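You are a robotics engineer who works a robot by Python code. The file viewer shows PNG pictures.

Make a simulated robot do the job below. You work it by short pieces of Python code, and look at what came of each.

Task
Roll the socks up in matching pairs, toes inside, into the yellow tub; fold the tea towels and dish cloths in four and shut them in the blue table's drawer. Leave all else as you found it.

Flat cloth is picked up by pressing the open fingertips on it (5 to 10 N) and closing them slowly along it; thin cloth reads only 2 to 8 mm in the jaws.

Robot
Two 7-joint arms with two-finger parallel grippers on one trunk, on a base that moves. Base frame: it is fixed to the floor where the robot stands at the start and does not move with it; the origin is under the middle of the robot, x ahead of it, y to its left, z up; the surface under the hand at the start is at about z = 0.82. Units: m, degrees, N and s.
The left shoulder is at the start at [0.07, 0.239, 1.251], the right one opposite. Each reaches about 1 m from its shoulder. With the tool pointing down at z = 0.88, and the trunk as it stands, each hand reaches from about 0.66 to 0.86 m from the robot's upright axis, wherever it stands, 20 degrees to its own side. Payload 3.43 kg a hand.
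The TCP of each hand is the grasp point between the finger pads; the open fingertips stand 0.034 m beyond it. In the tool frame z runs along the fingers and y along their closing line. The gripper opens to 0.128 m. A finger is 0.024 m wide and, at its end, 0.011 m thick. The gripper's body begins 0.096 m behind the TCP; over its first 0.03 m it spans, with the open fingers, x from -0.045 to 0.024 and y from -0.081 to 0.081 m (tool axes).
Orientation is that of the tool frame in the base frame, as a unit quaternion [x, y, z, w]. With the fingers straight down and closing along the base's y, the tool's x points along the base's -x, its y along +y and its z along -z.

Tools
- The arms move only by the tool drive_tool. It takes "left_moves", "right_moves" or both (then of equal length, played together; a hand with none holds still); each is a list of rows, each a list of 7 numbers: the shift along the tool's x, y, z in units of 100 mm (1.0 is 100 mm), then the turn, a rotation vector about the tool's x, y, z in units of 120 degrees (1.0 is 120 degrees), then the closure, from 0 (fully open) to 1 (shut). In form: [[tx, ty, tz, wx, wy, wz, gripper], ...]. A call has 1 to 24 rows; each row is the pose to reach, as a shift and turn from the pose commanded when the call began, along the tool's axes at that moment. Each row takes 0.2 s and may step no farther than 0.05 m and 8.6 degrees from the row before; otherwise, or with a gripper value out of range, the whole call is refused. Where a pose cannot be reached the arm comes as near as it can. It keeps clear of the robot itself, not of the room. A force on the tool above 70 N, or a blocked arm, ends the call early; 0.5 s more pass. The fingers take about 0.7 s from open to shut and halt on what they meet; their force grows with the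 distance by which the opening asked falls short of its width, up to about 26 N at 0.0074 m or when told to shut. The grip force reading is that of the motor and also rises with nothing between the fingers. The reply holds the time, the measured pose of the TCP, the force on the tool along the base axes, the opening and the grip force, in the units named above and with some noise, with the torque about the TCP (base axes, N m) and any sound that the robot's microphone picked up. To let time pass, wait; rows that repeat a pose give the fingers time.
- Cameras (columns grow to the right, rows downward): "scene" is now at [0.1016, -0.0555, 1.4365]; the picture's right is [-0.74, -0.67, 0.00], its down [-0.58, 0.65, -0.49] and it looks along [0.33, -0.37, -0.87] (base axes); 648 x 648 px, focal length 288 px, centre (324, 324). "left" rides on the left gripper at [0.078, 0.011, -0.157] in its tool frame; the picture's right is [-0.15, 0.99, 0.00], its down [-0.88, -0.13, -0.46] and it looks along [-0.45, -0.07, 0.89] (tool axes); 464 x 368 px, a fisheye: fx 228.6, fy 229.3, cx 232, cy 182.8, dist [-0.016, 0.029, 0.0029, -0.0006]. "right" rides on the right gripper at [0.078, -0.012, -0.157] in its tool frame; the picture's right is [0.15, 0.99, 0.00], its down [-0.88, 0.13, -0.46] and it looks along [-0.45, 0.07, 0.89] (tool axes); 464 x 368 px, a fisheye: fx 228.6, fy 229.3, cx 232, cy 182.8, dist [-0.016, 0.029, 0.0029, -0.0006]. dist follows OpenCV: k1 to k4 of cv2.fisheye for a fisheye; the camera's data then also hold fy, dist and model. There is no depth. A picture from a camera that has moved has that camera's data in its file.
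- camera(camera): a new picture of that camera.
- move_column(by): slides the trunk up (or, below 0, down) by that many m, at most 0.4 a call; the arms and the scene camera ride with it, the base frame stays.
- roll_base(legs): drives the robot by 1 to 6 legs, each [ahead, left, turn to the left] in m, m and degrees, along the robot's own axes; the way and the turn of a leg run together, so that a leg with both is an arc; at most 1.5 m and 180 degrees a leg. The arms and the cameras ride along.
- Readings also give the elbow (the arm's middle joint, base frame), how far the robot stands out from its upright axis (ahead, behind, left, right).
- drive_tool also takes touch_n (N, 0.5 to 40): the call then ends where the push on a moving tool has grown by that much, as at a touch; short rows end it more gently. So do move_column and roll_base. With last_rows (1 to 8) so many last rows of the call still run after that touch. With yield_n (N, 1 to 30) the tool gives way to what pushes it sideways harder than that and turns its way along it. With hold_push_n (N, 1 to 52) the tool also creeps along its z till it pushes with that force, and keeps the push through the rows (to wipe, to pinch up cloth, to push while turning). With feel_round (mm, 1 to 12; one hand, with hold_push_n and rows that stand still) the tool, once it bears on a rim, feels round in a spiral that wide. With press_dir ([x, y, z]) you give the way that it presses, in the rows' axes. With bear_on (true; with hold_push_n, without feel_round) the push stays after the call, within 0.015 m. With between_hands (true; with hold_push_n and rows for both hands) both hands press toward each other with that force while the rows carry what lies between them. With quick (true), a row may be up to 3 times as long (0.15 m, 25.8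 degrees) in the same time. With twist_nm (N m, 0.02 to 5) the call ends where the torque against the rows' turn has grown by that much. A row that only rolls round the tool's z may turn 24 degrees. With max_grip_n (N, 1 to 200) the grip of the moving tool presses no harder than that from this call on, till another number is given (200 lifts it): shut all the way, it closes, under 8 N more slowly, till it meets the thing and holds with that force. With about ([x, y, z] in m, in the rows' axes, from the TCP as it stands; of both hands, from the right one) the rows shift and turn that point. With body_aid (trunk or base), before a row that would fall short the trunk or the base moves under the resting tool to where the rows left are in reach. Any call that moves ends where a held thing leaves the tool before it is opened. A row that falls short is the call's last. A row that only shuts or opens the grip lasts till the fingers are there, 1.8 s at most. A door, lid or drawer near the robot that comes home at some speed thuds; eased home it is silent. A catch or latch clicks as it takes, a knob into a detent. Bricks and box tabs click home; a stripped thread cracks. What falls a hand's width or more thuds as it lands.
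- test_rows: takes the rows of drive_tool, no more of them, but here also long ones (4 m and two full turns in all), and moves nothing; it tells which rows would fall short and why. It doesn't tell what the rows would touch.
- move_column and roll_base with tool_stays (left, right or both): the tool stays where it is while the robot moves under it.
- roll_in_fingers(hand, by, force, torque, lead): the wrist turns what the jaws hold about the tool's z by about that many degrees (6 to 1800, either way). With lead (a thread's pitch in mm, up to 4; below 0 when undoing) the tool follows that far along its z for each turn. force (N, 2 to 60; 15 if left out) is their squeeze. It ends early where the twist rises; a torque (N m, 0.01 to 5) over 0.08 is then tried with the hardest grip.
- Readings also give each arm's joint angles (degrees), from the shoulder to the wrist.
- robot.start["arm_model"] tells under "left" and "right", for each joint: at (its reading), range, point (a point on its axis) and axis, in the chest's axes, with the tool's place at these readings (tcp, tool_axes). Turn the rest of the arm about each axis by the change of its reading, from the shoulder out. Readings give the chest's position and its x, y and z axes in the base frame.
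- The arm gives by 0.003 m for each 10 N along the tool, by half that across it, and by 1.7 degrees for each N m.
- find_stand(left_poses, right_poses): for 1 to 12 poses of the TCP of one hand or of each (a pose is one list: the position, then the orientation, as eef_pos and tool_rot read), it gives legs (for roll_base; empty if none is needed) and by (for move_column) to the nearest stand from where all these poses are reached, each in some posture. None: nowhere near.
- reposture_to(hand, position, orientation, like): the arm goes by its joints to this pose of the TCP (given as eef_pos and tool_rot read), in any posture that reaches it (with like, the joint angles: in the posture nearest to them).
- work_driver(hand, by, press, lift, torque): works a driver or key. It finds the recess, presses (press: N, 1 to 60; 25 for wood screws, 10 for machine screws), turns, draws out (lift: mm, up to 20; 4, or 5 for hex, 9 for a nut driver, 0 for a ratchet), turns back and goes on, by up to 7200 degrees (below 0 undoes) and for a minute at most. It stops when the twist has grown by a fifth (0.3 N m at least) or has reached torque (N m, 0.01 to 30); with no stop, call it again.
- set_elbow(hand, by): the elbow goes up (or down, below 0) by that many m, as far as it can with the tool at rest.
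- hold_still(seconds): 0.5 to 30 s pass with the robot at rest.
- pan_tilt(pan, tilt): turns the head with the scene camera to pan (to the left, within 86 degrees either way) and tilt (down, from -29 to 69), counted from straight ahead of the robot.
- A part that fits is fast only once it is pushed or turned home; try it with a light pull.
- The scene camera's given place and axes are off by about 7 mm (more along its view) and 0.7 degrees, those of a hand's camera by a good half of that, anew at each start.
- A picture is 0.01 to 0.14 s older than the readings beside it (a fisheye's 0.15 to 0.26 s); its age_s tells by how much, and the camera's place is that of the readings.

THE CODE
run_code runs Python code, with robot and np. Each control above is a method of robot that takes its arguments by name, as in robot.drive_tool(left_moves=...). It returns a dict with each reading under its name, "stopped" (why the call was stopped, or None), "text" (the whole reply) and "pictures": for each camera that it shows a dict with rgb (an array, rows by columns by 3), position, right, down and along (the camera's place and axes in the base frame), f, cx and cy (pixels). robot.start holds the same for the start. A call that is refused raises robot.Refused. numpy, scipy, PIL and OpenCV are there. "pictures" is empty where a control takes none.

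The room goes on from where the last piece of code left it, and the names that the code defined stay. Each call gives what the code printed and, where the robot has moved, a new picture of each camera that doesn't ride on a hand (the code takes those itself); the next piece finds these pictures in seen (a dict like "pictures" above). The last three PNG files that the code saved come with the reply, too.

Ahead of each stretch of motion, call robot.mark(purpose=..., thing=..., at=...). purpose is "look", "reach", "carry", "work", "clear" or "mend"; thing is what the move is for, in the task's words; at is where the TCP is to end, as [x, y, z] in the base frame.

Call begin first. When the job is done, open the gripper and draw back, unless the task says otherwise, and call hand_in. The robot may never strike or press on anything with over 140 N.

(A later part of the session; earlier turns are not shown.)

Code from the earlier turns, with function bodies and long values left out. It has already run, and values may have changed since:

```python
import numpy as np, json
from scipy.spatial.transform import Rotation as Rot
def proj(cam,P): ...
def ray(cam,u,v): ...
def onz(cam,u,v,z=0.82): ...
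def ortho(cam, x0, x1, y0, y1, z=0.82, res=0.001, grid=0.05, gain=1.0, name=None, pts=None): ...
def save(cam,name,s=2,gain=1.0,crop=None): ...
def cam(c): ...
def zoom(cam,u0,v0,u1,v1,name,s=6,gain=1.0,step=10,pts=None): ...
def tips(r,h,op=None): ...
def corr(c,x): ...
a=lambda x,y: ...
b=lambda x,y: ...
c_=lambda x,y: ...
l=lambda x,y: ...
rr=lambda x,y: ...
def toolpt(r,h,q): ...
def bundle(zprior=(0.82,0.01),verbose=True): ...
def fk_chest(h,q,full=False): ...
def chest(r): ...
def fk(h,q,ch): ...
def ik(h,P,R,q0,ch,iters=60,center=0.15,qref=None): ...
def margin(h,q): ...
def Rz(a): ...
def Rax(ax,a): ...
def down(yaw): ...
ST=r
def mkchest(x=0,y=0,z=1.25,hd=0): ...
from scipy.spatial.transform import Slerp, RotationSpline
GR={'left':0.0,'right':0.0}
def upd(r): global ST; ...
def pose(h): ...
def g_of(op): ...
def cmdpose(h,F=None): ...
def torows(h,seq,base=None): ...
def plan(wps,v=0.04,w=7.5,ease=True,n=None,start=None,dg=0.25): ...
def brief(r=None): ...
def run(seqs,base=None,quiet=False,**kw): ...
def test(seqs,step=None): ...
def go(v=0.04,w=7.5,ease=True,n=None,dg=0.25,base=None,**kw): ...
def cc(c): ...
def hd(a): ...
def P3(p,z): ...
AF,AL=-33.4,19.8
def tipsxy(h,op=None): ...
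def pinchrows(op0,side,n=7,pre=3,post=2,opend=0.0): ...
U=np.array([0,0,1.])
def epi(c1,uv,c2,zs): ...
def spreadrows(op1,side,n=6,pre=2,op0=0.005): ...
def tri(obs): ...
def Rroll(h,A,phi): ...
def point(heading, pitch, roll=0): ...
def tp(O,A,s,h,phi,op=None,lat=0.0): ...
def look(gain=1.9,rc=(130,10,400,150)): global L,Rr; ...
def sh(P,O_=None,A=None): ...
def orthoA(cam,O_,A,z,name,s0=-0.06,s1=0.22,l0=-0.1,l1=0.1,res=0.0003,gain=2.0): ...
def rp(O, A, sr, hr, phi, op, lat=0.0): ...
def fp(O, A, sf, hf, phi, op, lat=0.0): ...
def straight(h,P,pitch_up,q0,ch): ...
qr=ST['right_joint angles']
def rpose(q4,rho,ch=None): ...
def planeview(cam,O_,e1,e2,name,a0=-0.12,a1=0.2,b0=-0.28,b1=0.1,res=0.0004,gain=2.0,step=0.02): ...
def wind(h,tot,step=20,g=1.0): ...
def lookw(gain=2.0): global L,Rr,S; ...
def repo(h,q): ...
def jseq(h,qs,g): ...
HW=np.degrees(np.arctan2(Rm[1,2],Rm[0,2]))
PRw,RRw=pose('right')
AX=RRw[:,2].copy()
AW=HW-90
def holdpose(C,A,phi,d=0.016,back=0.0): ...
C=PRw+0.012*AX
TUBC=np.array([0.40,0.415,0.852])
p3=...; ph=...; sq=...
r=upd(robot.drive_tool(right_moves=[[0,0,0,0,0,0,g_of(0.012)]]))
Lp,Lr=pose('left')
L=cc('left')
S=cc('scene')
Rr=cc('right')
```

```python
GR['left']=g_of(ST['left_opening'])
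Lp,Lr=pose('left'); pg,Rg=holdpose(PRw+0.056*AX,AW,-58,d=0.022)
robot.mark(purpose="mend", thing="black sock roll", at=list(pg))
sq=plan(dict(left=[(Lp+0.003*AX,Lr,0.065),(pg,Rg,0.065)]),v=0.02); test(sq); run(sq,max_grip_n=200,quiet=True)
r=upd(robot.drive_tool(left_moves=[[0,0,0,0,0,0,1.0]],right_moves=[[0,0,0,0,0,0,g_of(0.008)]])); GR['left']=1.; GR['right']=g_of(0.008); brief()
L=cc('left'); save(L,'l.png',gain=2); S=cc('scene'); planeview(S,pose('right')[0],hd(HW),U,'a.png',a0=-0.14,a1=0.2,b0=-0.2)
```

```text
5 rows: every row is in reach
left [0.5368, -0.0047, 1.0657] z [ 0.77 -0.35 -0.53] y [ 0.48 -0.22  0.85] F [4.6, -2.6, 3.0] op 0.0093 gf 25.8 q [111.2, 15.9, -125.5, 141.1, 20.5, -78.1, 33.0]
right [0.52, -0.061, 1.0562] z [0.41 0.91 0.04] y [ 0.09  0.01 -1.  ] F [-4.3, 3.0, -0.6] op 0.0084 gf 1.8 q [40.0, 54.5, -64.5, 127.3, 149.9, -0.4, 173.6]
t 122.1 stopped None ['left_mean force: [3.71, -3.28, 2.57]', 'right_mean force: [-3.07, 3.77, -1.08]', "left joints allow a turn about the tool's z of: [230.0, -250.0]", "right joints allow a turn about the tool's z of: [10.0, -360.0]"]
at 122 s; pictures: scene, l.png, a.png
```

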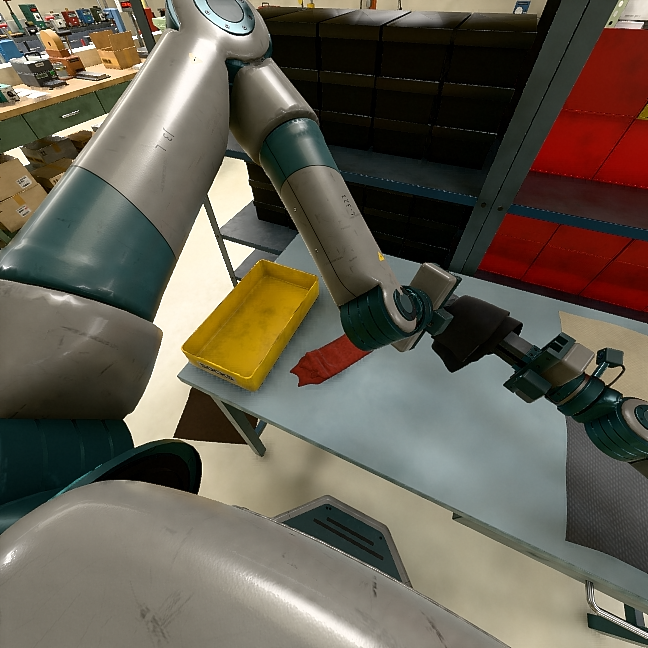

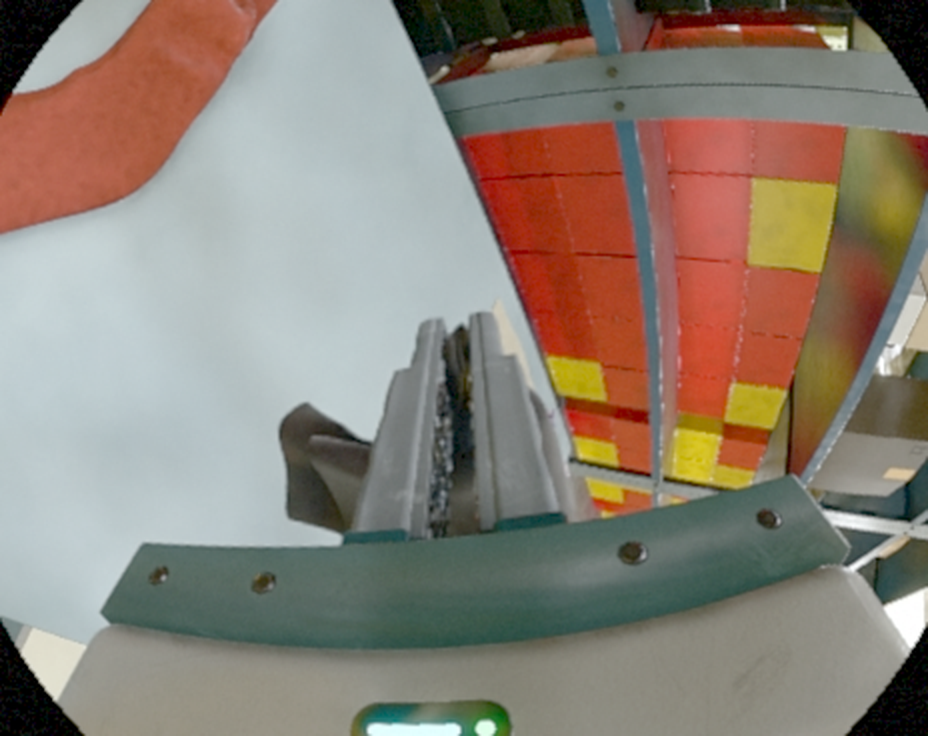

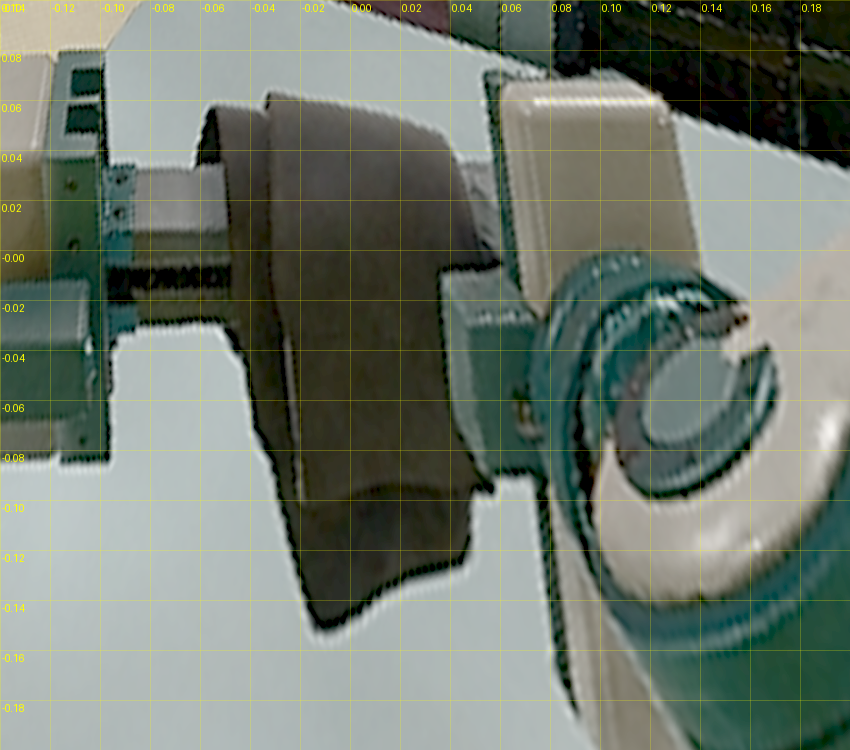

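```python
Lp,Lr=pose('left')
robot.mark(purpose="carry", thing="black sock roll", at=list(Lp+0.04*AX))
go(left=[(Lp+0.04*AX,Lr,None)],n=6)
L=cc('left'); save(L,'l.png',gain=2); S=cc('scene'); planeview(S,pose('right')[0],hd(HW),U,'a.png',a0=-0.14,a1=0.2,b0=-0.2);  Rr=cc('right'); save(Rr,'r.png',gain=2)
```

```text
left [0.5525, 0.032, 1.0668] z [ 0.77 -0.35 -0.53] y [ 0.48 -0.22  0.85] F [2.0, -5.6, 1.4] op 0.0084 gf 25.8 q [111.6, 23.2, -127.3, 141.4, 17.9, -73.1, 28.7]
right [0.5212, -0.0593, 1.0571] z [0.41 0.91 0.04] y [ 0.09  0.01 -1.  ] F [-1.9, 5.1, -1.1] op 0.0078 gf 0.1 q [40.3, 54.3, -64.6, 127.2, 149.9, -0.2, 173.5]
t 124.1 stopped None ["left joints allow a turn about the tool's z of: [220.0, -260.0]"]
at 124 s; pictures: scene, l.png, a.png, r.png
```

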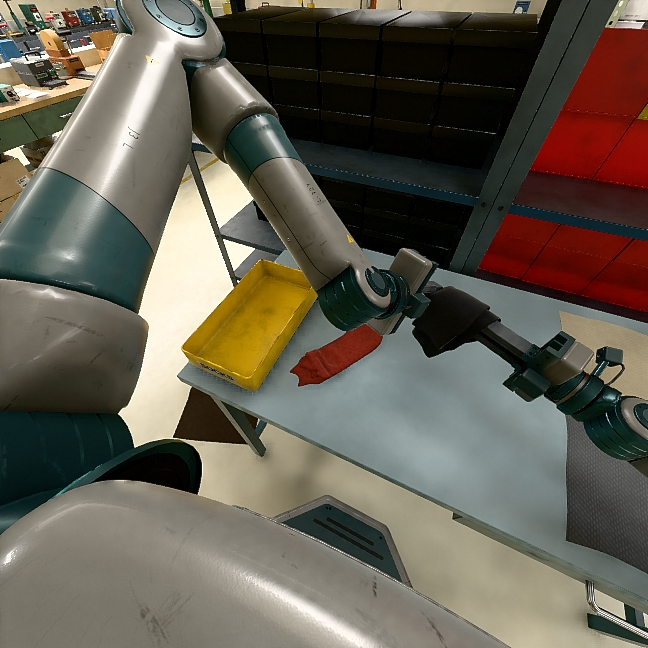

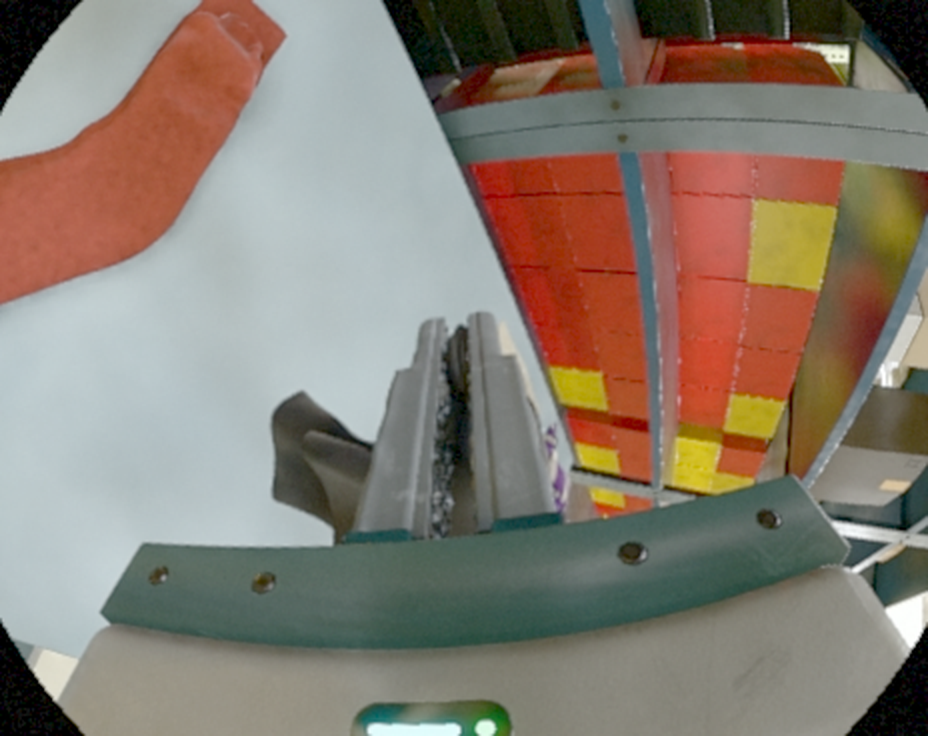

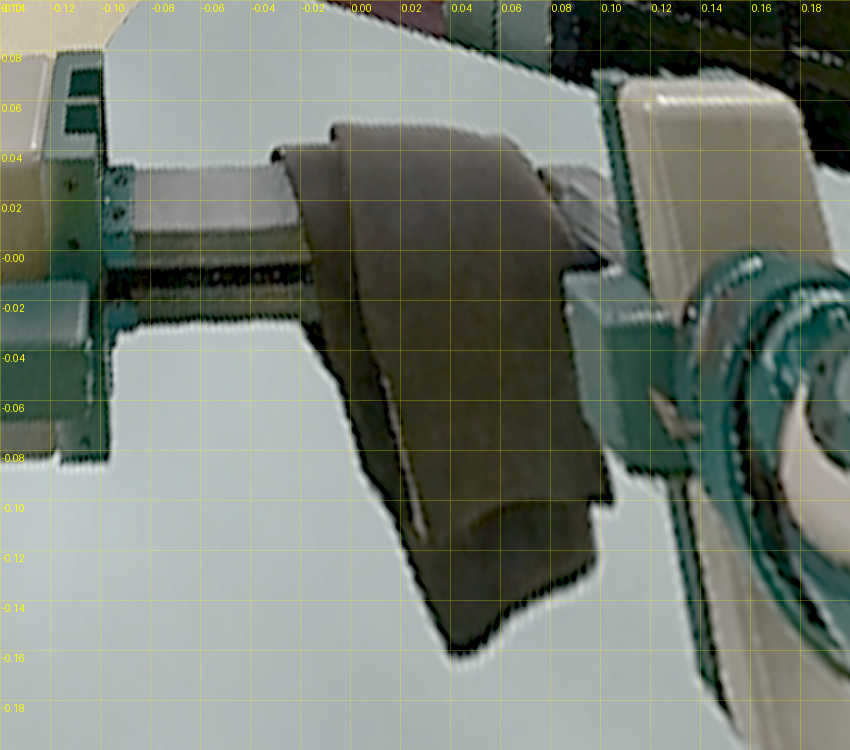

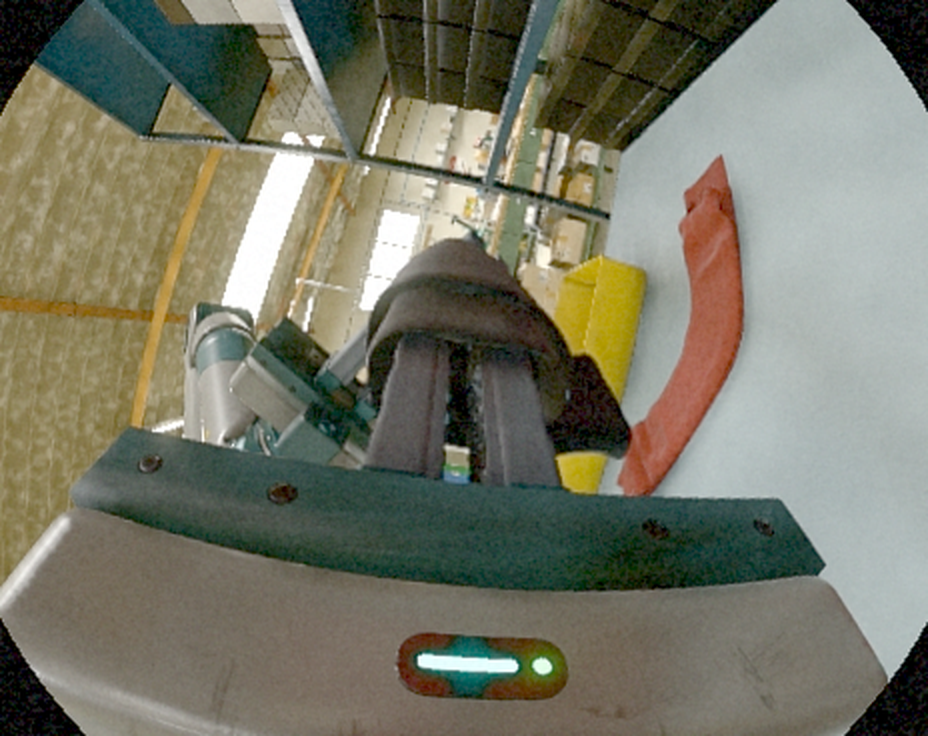

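```python
r=upd(robot.drive_tool(right_moves=[[0,0,0,0,0,0,g_of(0.017)]])); GR['right']=g_of(0.017)
Lp,Lr=pose('left')
pa,Ra=holdpose(PRw+0.098*AX,AW,-50,back=0.02); pb,Rb=holdpose(PRw+0.08*AX,AW,-40,back=0.058); pc,Rc=holdpose(PRw+0.059*AX,AW,-42,back=0.045); pd,Rd_=holdpose(PRw+0.059*AX-0.003*U,AW,-58,d=0.024)
sq=plan(dict(left=[(Lp,Lr,0.05),(pa,Ra,0.085),(pb,Rb,0.095),(pc,Rc,0.095),(pd,Rd_,0.095)]),v=0.03,w=8); r=test(sq)
if 'fall short' not in r['text']:
    robot.mark(purpose="reach", thing="black sock roll", at=list(pd))
    run(sq)
L=cc('left'); save(L,'l.png',gain=2); S=cc('scene'); planeview(S,pose('right')[0],hd(HW),U,'a.png',a0=-0.14,a1=0.2,b0=-0.2);  Rr=cc('right'); save(Rr,'r.png',gain=2)
```

```text
8 rows: every row is in reach
left [0.5373, -0.0029, 1.0617] z [ 0.77 -0.35 -0.53] y [ 0.48 -0.22  0.85] F [2.5, -5.1, 1.8] op 0.0951 gf 0.0 q [111.2, 15.5, -126.5, 141.0, 19.9, -78.2, 33.8]
right [0.5206, -0.0595, 1.057] z [0.41 0.91 0.04] y [ 0.09  0.01 -1.  ] F [-1.9, 4.9, -1.6] op 0.0165 gf 0.2 q [40.2, 54.3, -64.6, 127.2, 149.8, -0.2, 173.5]
t 128.0 stopped None ["left joints allow a turn about the tool's z of: [230.0, -250.0]"]
at 128 s; pictures: scene, l.png, a.png, r.png
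```

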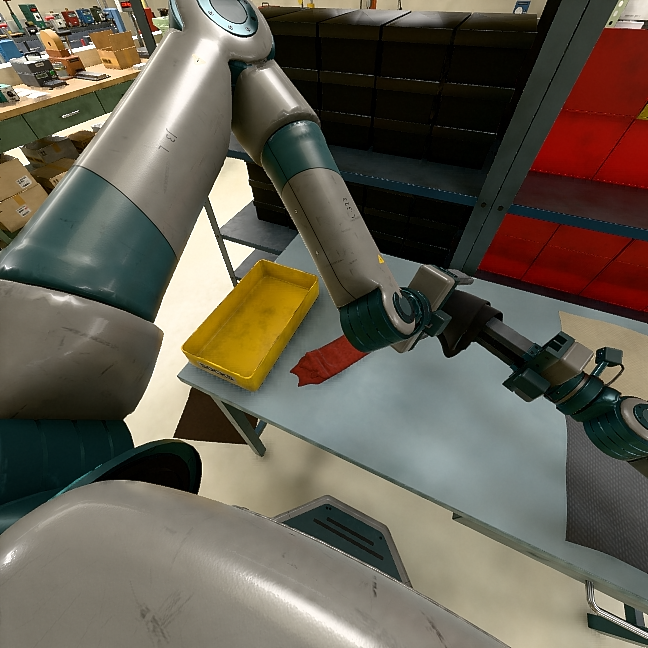

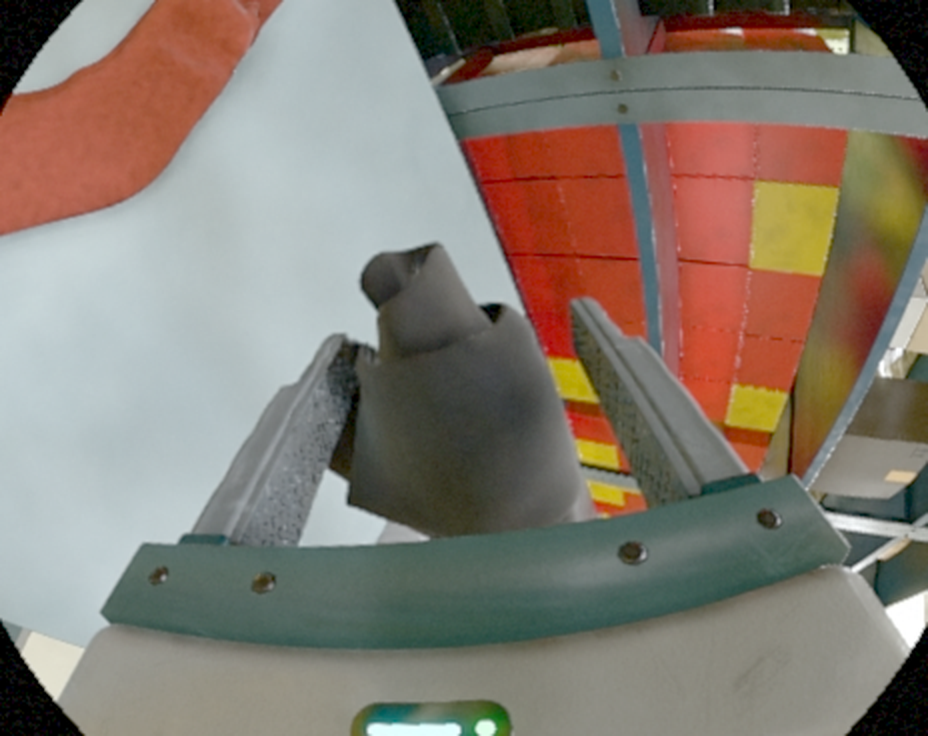

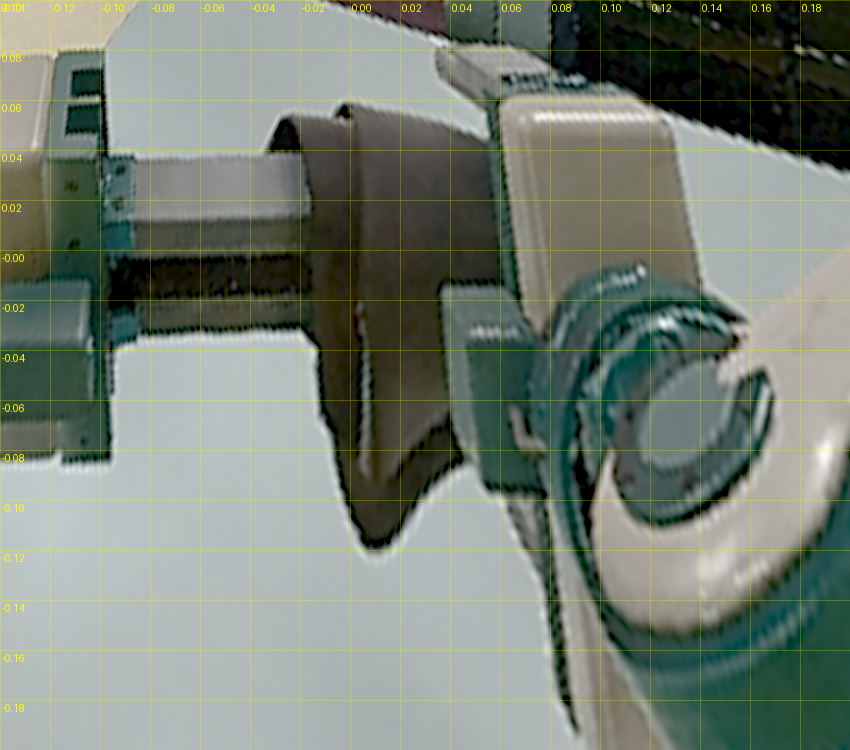

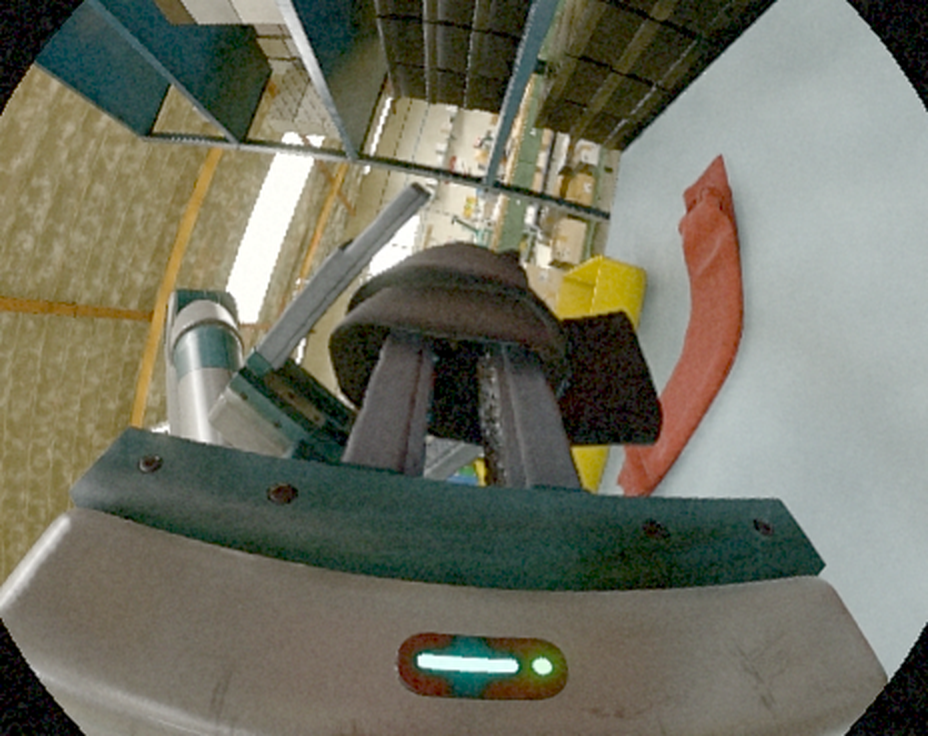

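```python
r=upd(robot.drive_tool(right_moves=[[0,0,0,0,0,0,g_of(0.009)]])); GR['right']=g_of(0.009)
r=upd(robot.drive_tool(left_moves=[[0,0,0,0,0,0,1.0]],max_grip_n=6)); GR['left']=1.; brief()
Lp,Lr=pose('left')
robot.mark(purpose="carry", thing="black sock roll", at=list(Lp+0.10*AX))
Cr=PRw+0.059*AX-0.003*U
pe,Re=holdpose(Cr+0.06*AX,AW,-56,d=0.024); pf_,Rf_=holdpose(Cr+0.105*AX,AW,-45,d=0.024)
go(left=[(pe,Re,None),(pf_,Rf_,None)],v=0.018)
L=cc('left'); save(L,'l.png',gain=2); S=cc('scene'); planeview(S,pose('right')[0],hd(HW),U,'a.png',a0=-0.06,a1=0.28,b0=-0.2);  Rr=cc('right'); save(Rr,'r.png',gain=2)
```

```text
left [0.5374, -0.0022, 1.0616] z [ 0.77 -0.35 -0.53] y [ 0.48 -0.22  0.85] F [2.8, -3.2, 1.3] op 0.03 gf 4.1 q [111.5, 15.4, -126.7, 141.0, 20.2, -78.1, 33.9]
right [0.521, -0.0598, 1.0572] z [0.41 0.91 0.05] y [ 0.09  0.01 -1.  ] F [-2.5, 2.6, 0.4] op 0.0069 gf 0.0 q [40.0, 54.2, -64.4, 127.2, 149.9, -0.2, 173.6]
t 134.3 stopped None ['left_mean force: [2.36, -4.76, 1.5]', 'right_mean force: [-2.18, 4.36, -0.97]', "left joints allow a turn about the tool's z of: [230.0, -250.0]"]
left [0.5832, 0.0923, 1.0682] z [ 0.64 -0.3  -0.71] y [ 0.64 -0.29  0.71] F [2.3, -4.1, 0.9] op 0.0219 gf 4.4 q [116.7, 34.2, -125.9, 134.6, 39.0, -54.9, 8.3]
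right [0.521, -0.0588, 1.0569] z [0.41 0.91 0.04] y [ 0.09  0.01 -1.  ] F [-2.5, 4.8, -1.1] op 0.0072 gf 0.1 q [40.1, 54.2, -64.5, 127.2, 149.9, -0.2, 173.5]
t 136.6 stopped None ["left joints allow a turn about the tool's z of: [200.0, -240.0]"]
at 138 s; pictures: scene, l.png, a.png, r.png
```

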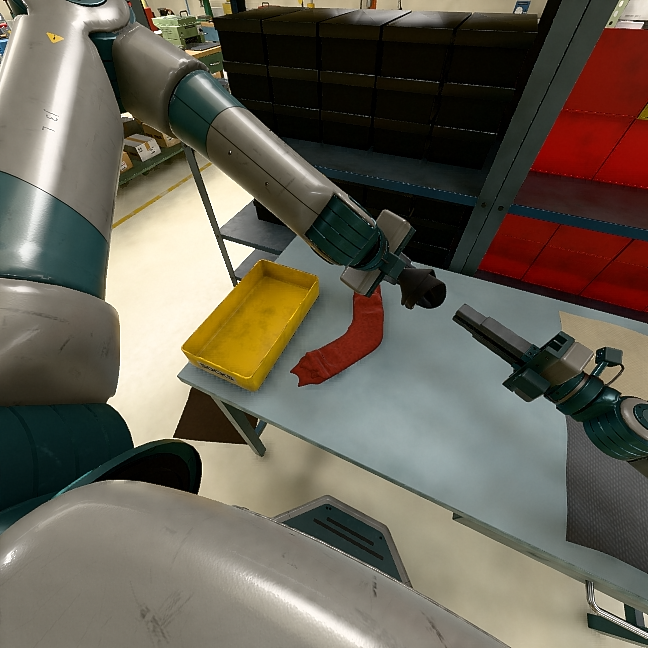

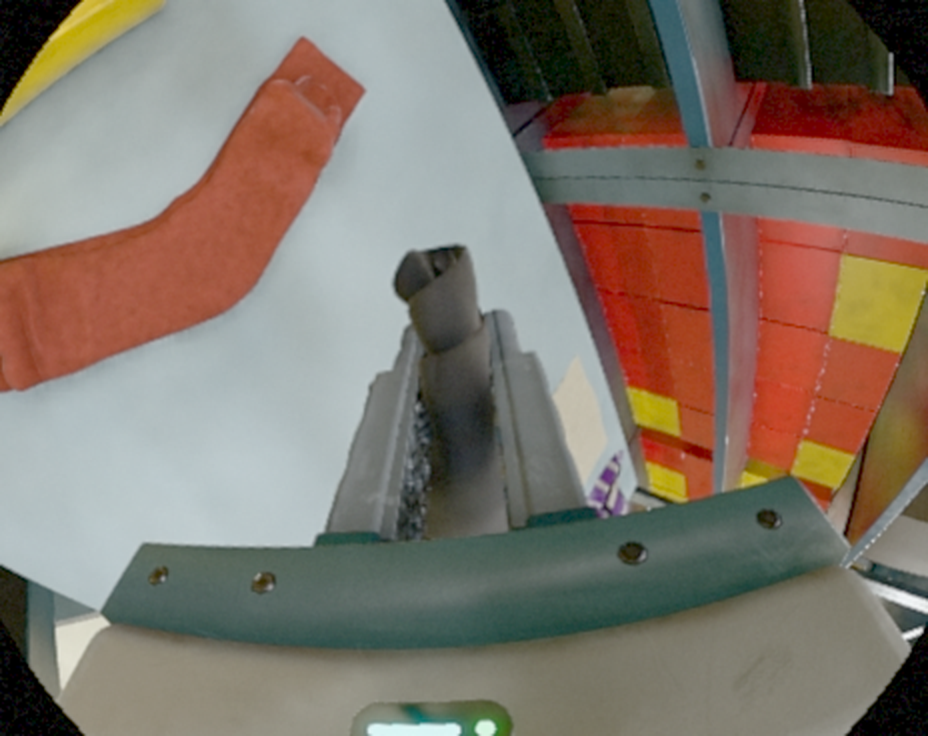

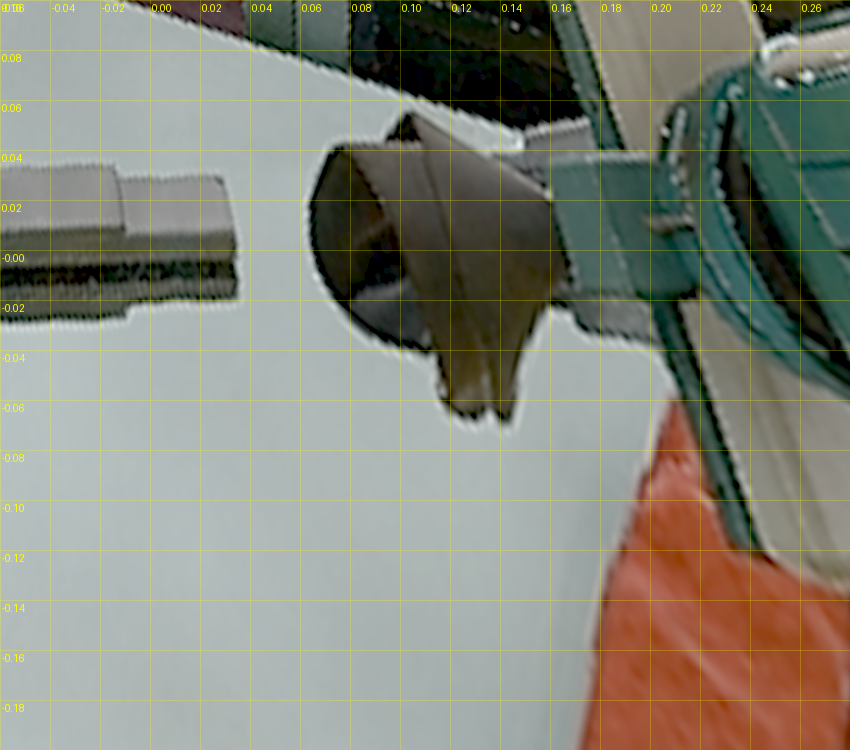

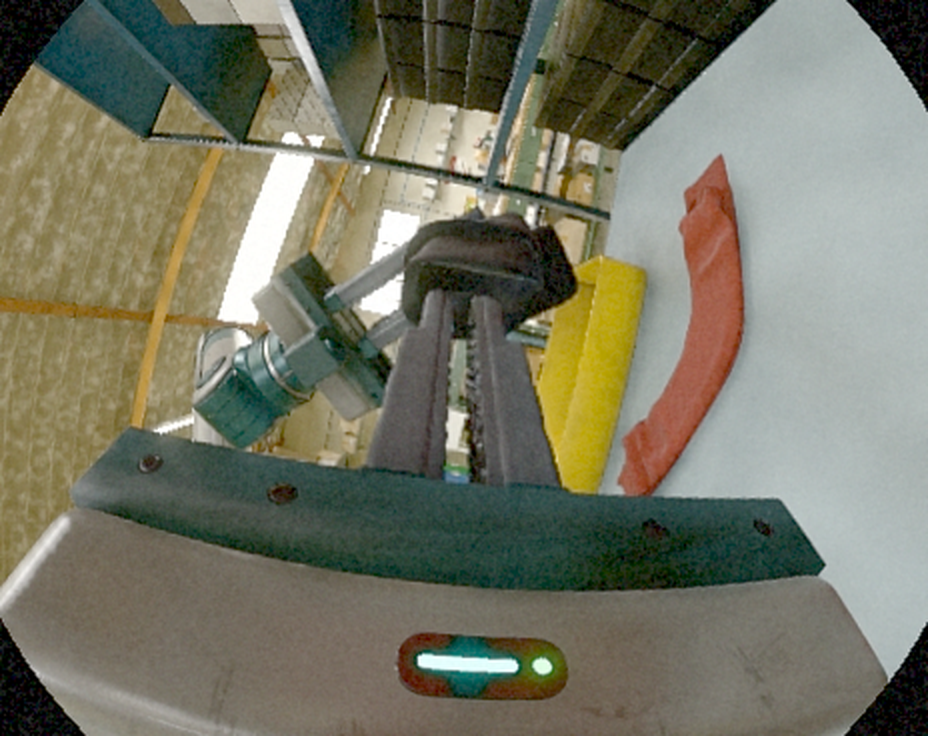

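```python
TUBC=np.array([0.41,0.432,0.856])
p5,R5=holdpose([0.50,0.30,1.03],-10,-5,d=0.024); p6,R6=holdpose(TUBC+[-0.01,0,0.075],0,32,d=0.024)
sq=plan(dict(left=[(p5,R5,None),(p6,R6,None)]),v=0.04,w=8); r=test(sq)
robot.mark(purpose="carry", thing="black sock roll", at=list(holdpose(TUBC,0,38,d=0.024)[0]))
run(sq)
L=cc('left'); save(L,'l.png',gain=2); S=cc('scene'); zoom(S,170,240,350,400,'a.png',s=6,gain=2,step=0);  Rr=cc('right'); zoom(Rr,230,100,380,260,'r.png',s=6,gain=2,step=0)
```

```text
12 rows: every row is in reach
left [0.404, 0.4326, 0.939] z [-0.53 -0.   -0.85] y [ 0.85  0.   -0.53] F [0.5, 0.9, -0.6] op 0.0216 gf 3.1 q [102.3, 64.9, -124.4, 108.2, 108.6, -90.7, -51.8]
right [0.5209, -0.0578, 1.0571] z [0.41 0.91 0.04] y [ 0.09  0.01 -1.  ] F [-1.9, 5.3, -0.2] op 0.0072 gf 0.1 q [40.0, 54.2, -64.4, 127.1, 150.0, -0.3, 173.4]
t 141.2 stopped None ["left joints allow a turn about the tool's z of: [120.0, -220.0]"]
at 141 s; pictures: scene, l.png, a.png, r.png
```

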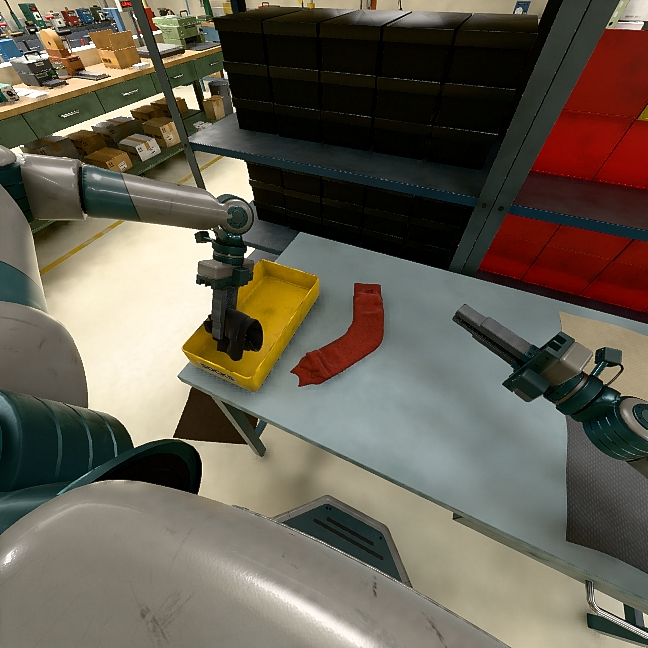

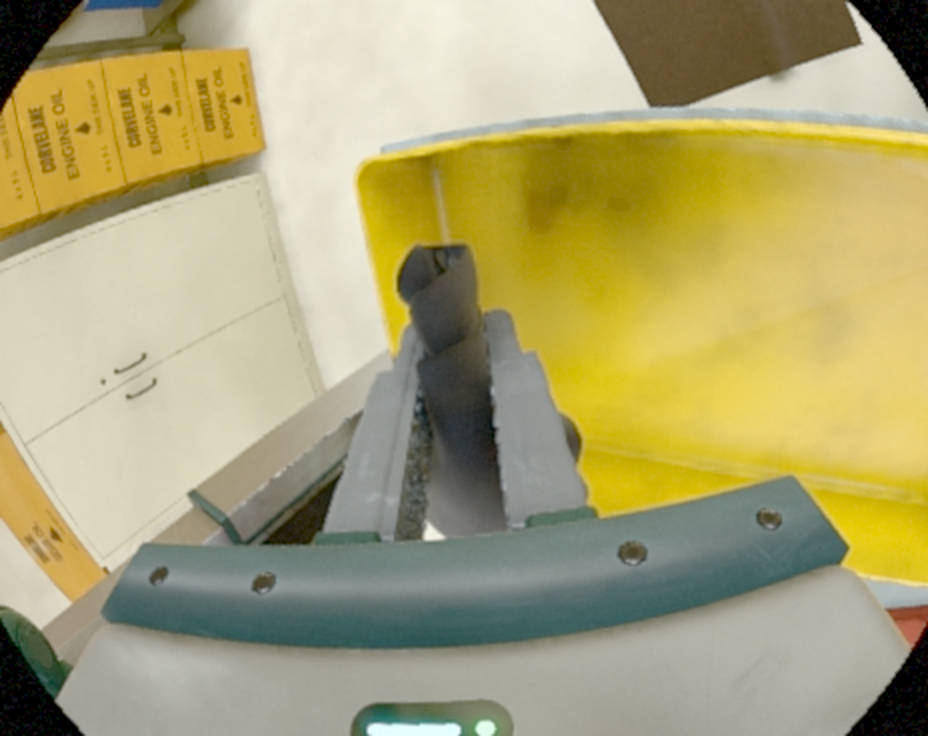

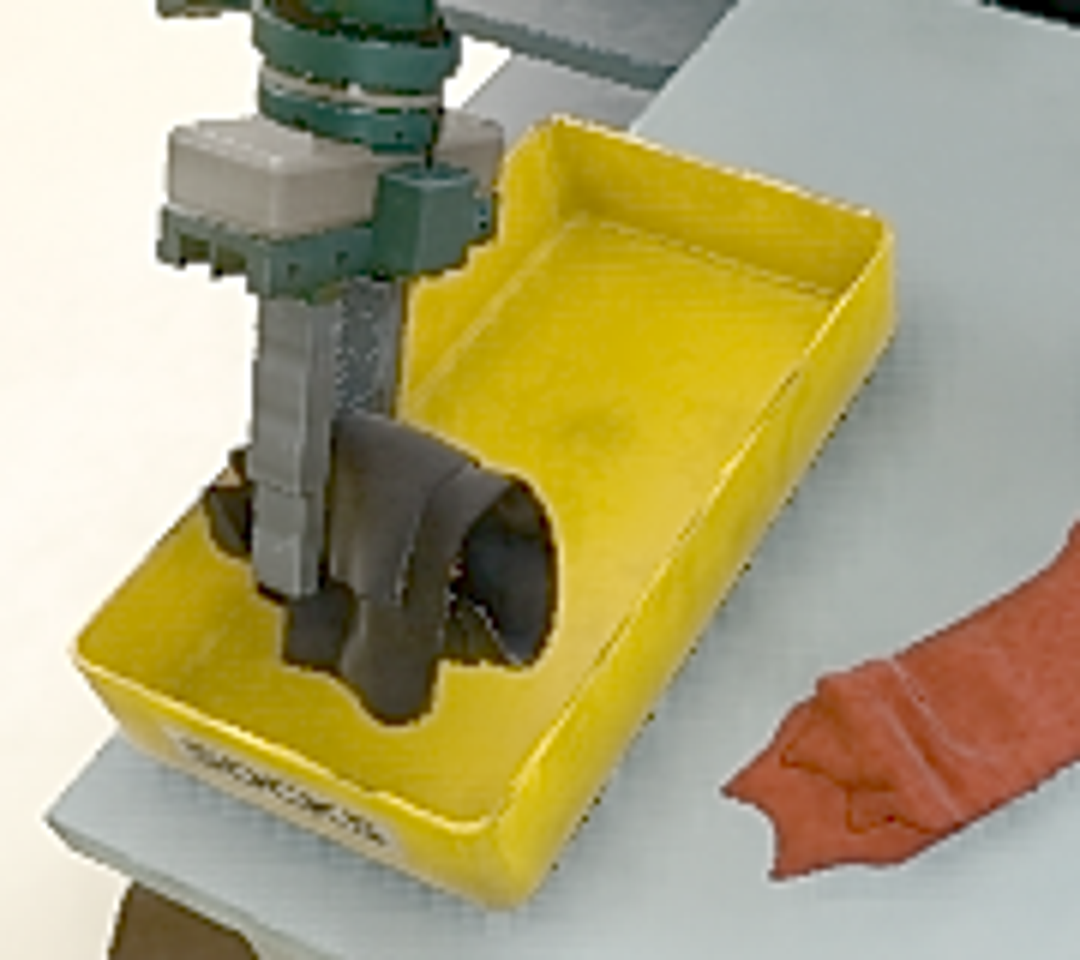

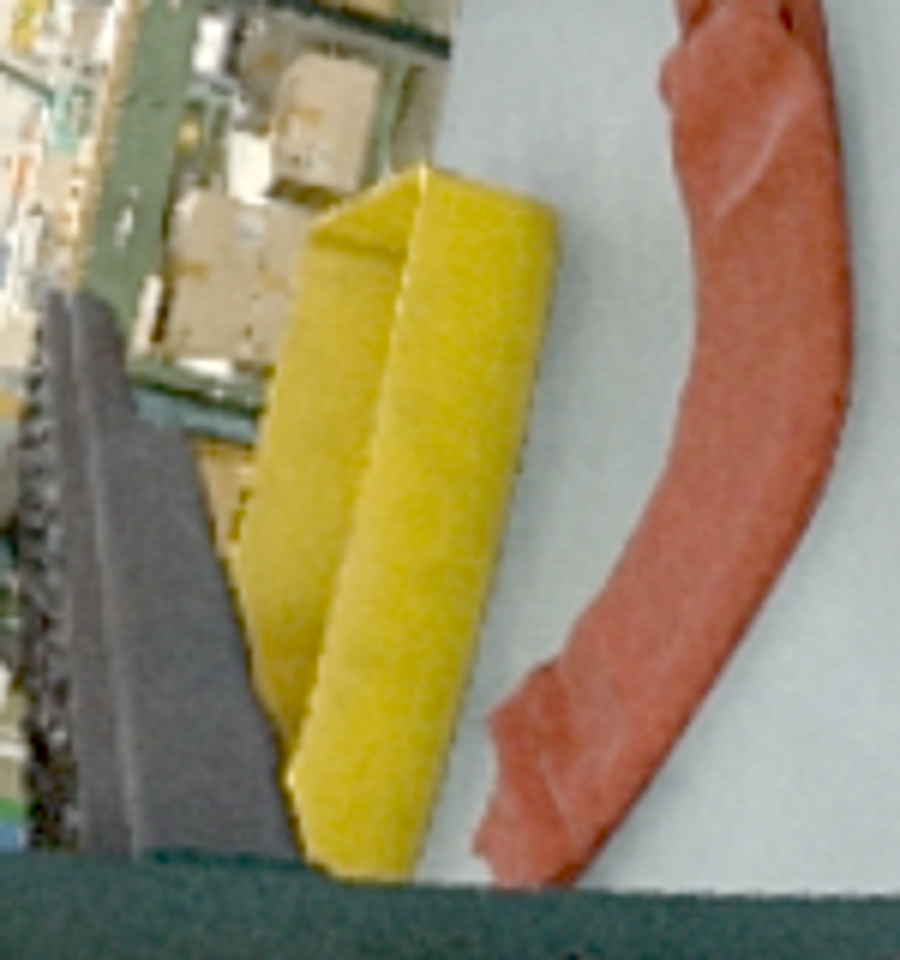

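```python
def tubplace(x,y=0.432,phi=32,d=0.024):
    a=holdpose([x+0.025,y,0.888],0,phi,d=d); b=holdpose([x+0.008,y,0.868],0,phi,d=d); c=holdpose([x,y,0.861],0,phi,d=d)
    go(left=[a+(None,),b+(None,),c+(None,)],v=0.015)
    GR['left']=g_of(ST['left_opening'])
    p,R=c
    robot.mark(purpose="clear", thing="sock roll", at=list(p-0.09*R[:,2]+0.03*U))
    go(left=[(p+0.007*U,R,0.05),(p+0.012*U-0.02*R[:,2],R,0.068),(p-0.085*R[:,2]+0.03*U,Rroll('left',0,15),0.068)],v=0.025,dg=0.1,max_grip_n=200)
tubplace(0.40)
L=cc('left'); save(L,'l.png',gain=2); S=cc('scene'); zoom(S,170,280,300,400,'a.png',s=8,gain=2,step=0)
```

```text
left [0.4065, 0.4309, 0.87] z [-0.53 -0.   -0.85] y [ 0.85  0.   -0.53] F [0.1, 1.2, 0.3] op 0.0216 gf 3.6 q [92.3, 62.5, -122.2, 104.1, 104.4, -85.0, -53.3]
right [0.5208, -0.0579, 1.0571] z [0.41 0.91 0.04] y [ 0.09  0.01 -1.  ] F [-1.9, 5.3, 0.1] op 0.0072 gf 0.0 q [40.4, 54.3, -64.7, 127.2, 150.1, -0.2, 173.5]
t 143.1 stopped None ["left joints allow a turn about the tool's z of: [120.0, -230.0]"]
left [0.4494, 0.4316, 0.9712] z [-0.26  0.   -0.97] y [ 0.97 -0.   -0.26] F [-0.1, 0.0, -0.6] op 0.0684 gf 0.0 q [105.2, 69.3, -117.2, 113.7, 99.6, -87.2, -48.4]
right [0.5209, -0.0578, 1.0571] z [0.41 0.91 0.04] y [ 0.09  0.01 -1.  ] F [-0.6, 4.6, -0.2] op 0.0072 gf 0.0 q [40.4, 54.3, -64.7, 127.2, 150.1, -0.2, 173.5]
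t 145.3 stopped None ["left joints allow a turn about the tool's z of: [120.0, -220.0]"]
at 145 s; pictures: scene, l.png, a.png
```

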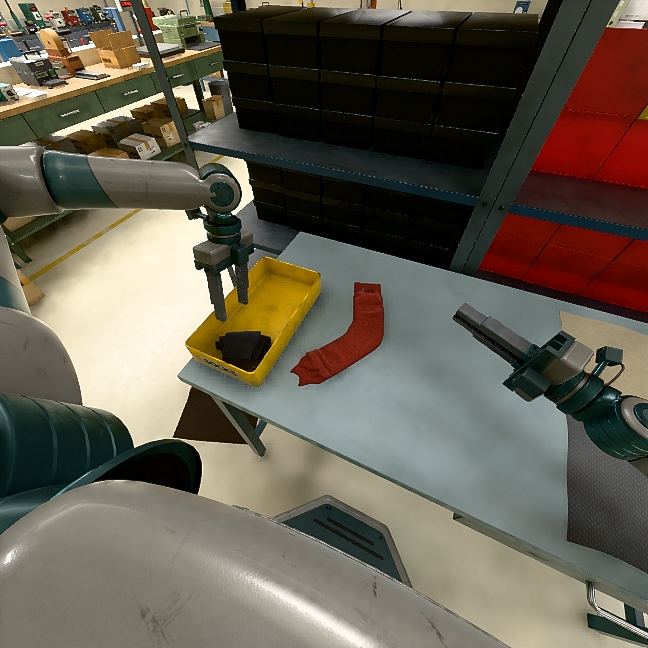

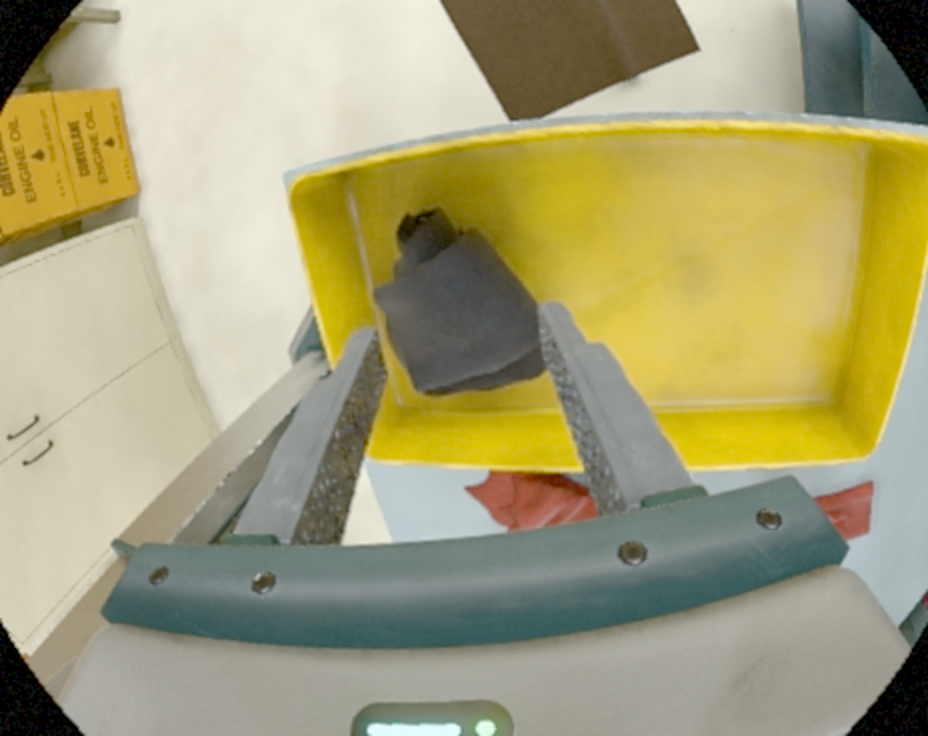

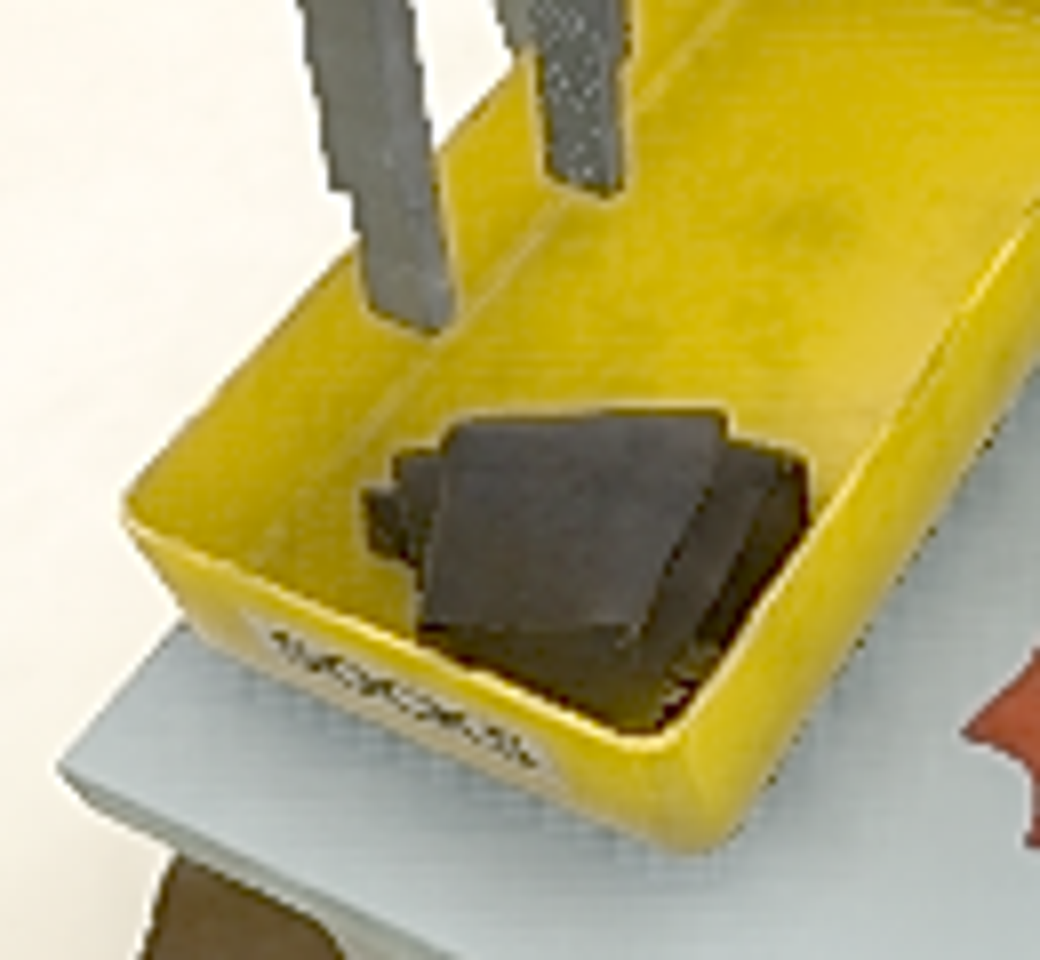

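```python
TOE=np.array([0.398,0.248,0]); OP=0.06
pf=TOE+(0.013+OP/2)*hd(AF)
PW=np.array([0.53,-0.07,1.065]); qw,e,HW=straight('right',PW,-11,qr,chest(ST)); print(qw,e,HW)
rs=np.arange(200,300,1.); rho0=rs[np.argmin([abs(rpose(qw,a)[2][2,1]) for a in rs])]; print(rho0)
q,pw,Rw=rpose(qw,rho0)
Rp,Rr_=pose('right'); Rmid=Slerp([0,1],Rot.from_matrix([Rr_,Rw]))(0.6).as_matrix()
wl=[([0.45,0.33,0.965],Rroll('left',-15,5),OP),tp(pf,AF,0,0.05,-3,OP),tp(pf,AF,0,0.022,-3,OP)]
wr=[((Rp+pw)/2,Rmid,0.04),(pw,Rw,0.055),(pw,Rw,0.055)]
sq=plan(dict(left=wl,right=wr),v=0.04,w=8); r=test(sq)
if 'fall short' not in r['text']:
    robot.mark(purpose="reach", thing="red socks", at=list(P3(pf,0.858)))
    run(sq); print(ST['right_elbow'])
    L=cc('left'); ortho(L,0.32,0.56,0.10,0.36,z=0.826,res=0.0003,name='l.png',pts=tipsxy('left'),gain=1.3,grid=0.02)
```

```text
[ 75.19325761  58.82866644 -96.92574363 126.71599503] 2.474796977488761e-14 70.08027847590475
252.0
13 rows: every row is in reach
left [0.4326, 0.2253, 0.8763] z [ 0.04 -0.03 -1.  ] y [ 0.83 -0.55  0.05] F [0.6, -1.3, 0.6] op 0.0594 gf 0.0 q [90.1, 49.0, -117.4, 132.9, 67.9, -68.6, -35.1]
right [0.53, -0.072, 1.065] z [ 0.34  0.92 -0.19] y [ 0.94 -0.35 -0.  ] F [-0.6, 4.2, -1.2] op 0.0552 gf 0.0 q [80.4, 58.5, -103.6, 127.7, 109.7, 3.5, 143.0]
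t 149.3 stopped None ["left joints allow a turn about the tool's z of: [140.0, -220.0]", "right joints allow a turn about the tool's z of: [80.0, -330.0]"]
[0.316, -0.588, 1.203]
at 149 s; pictures: scene, l.png
```

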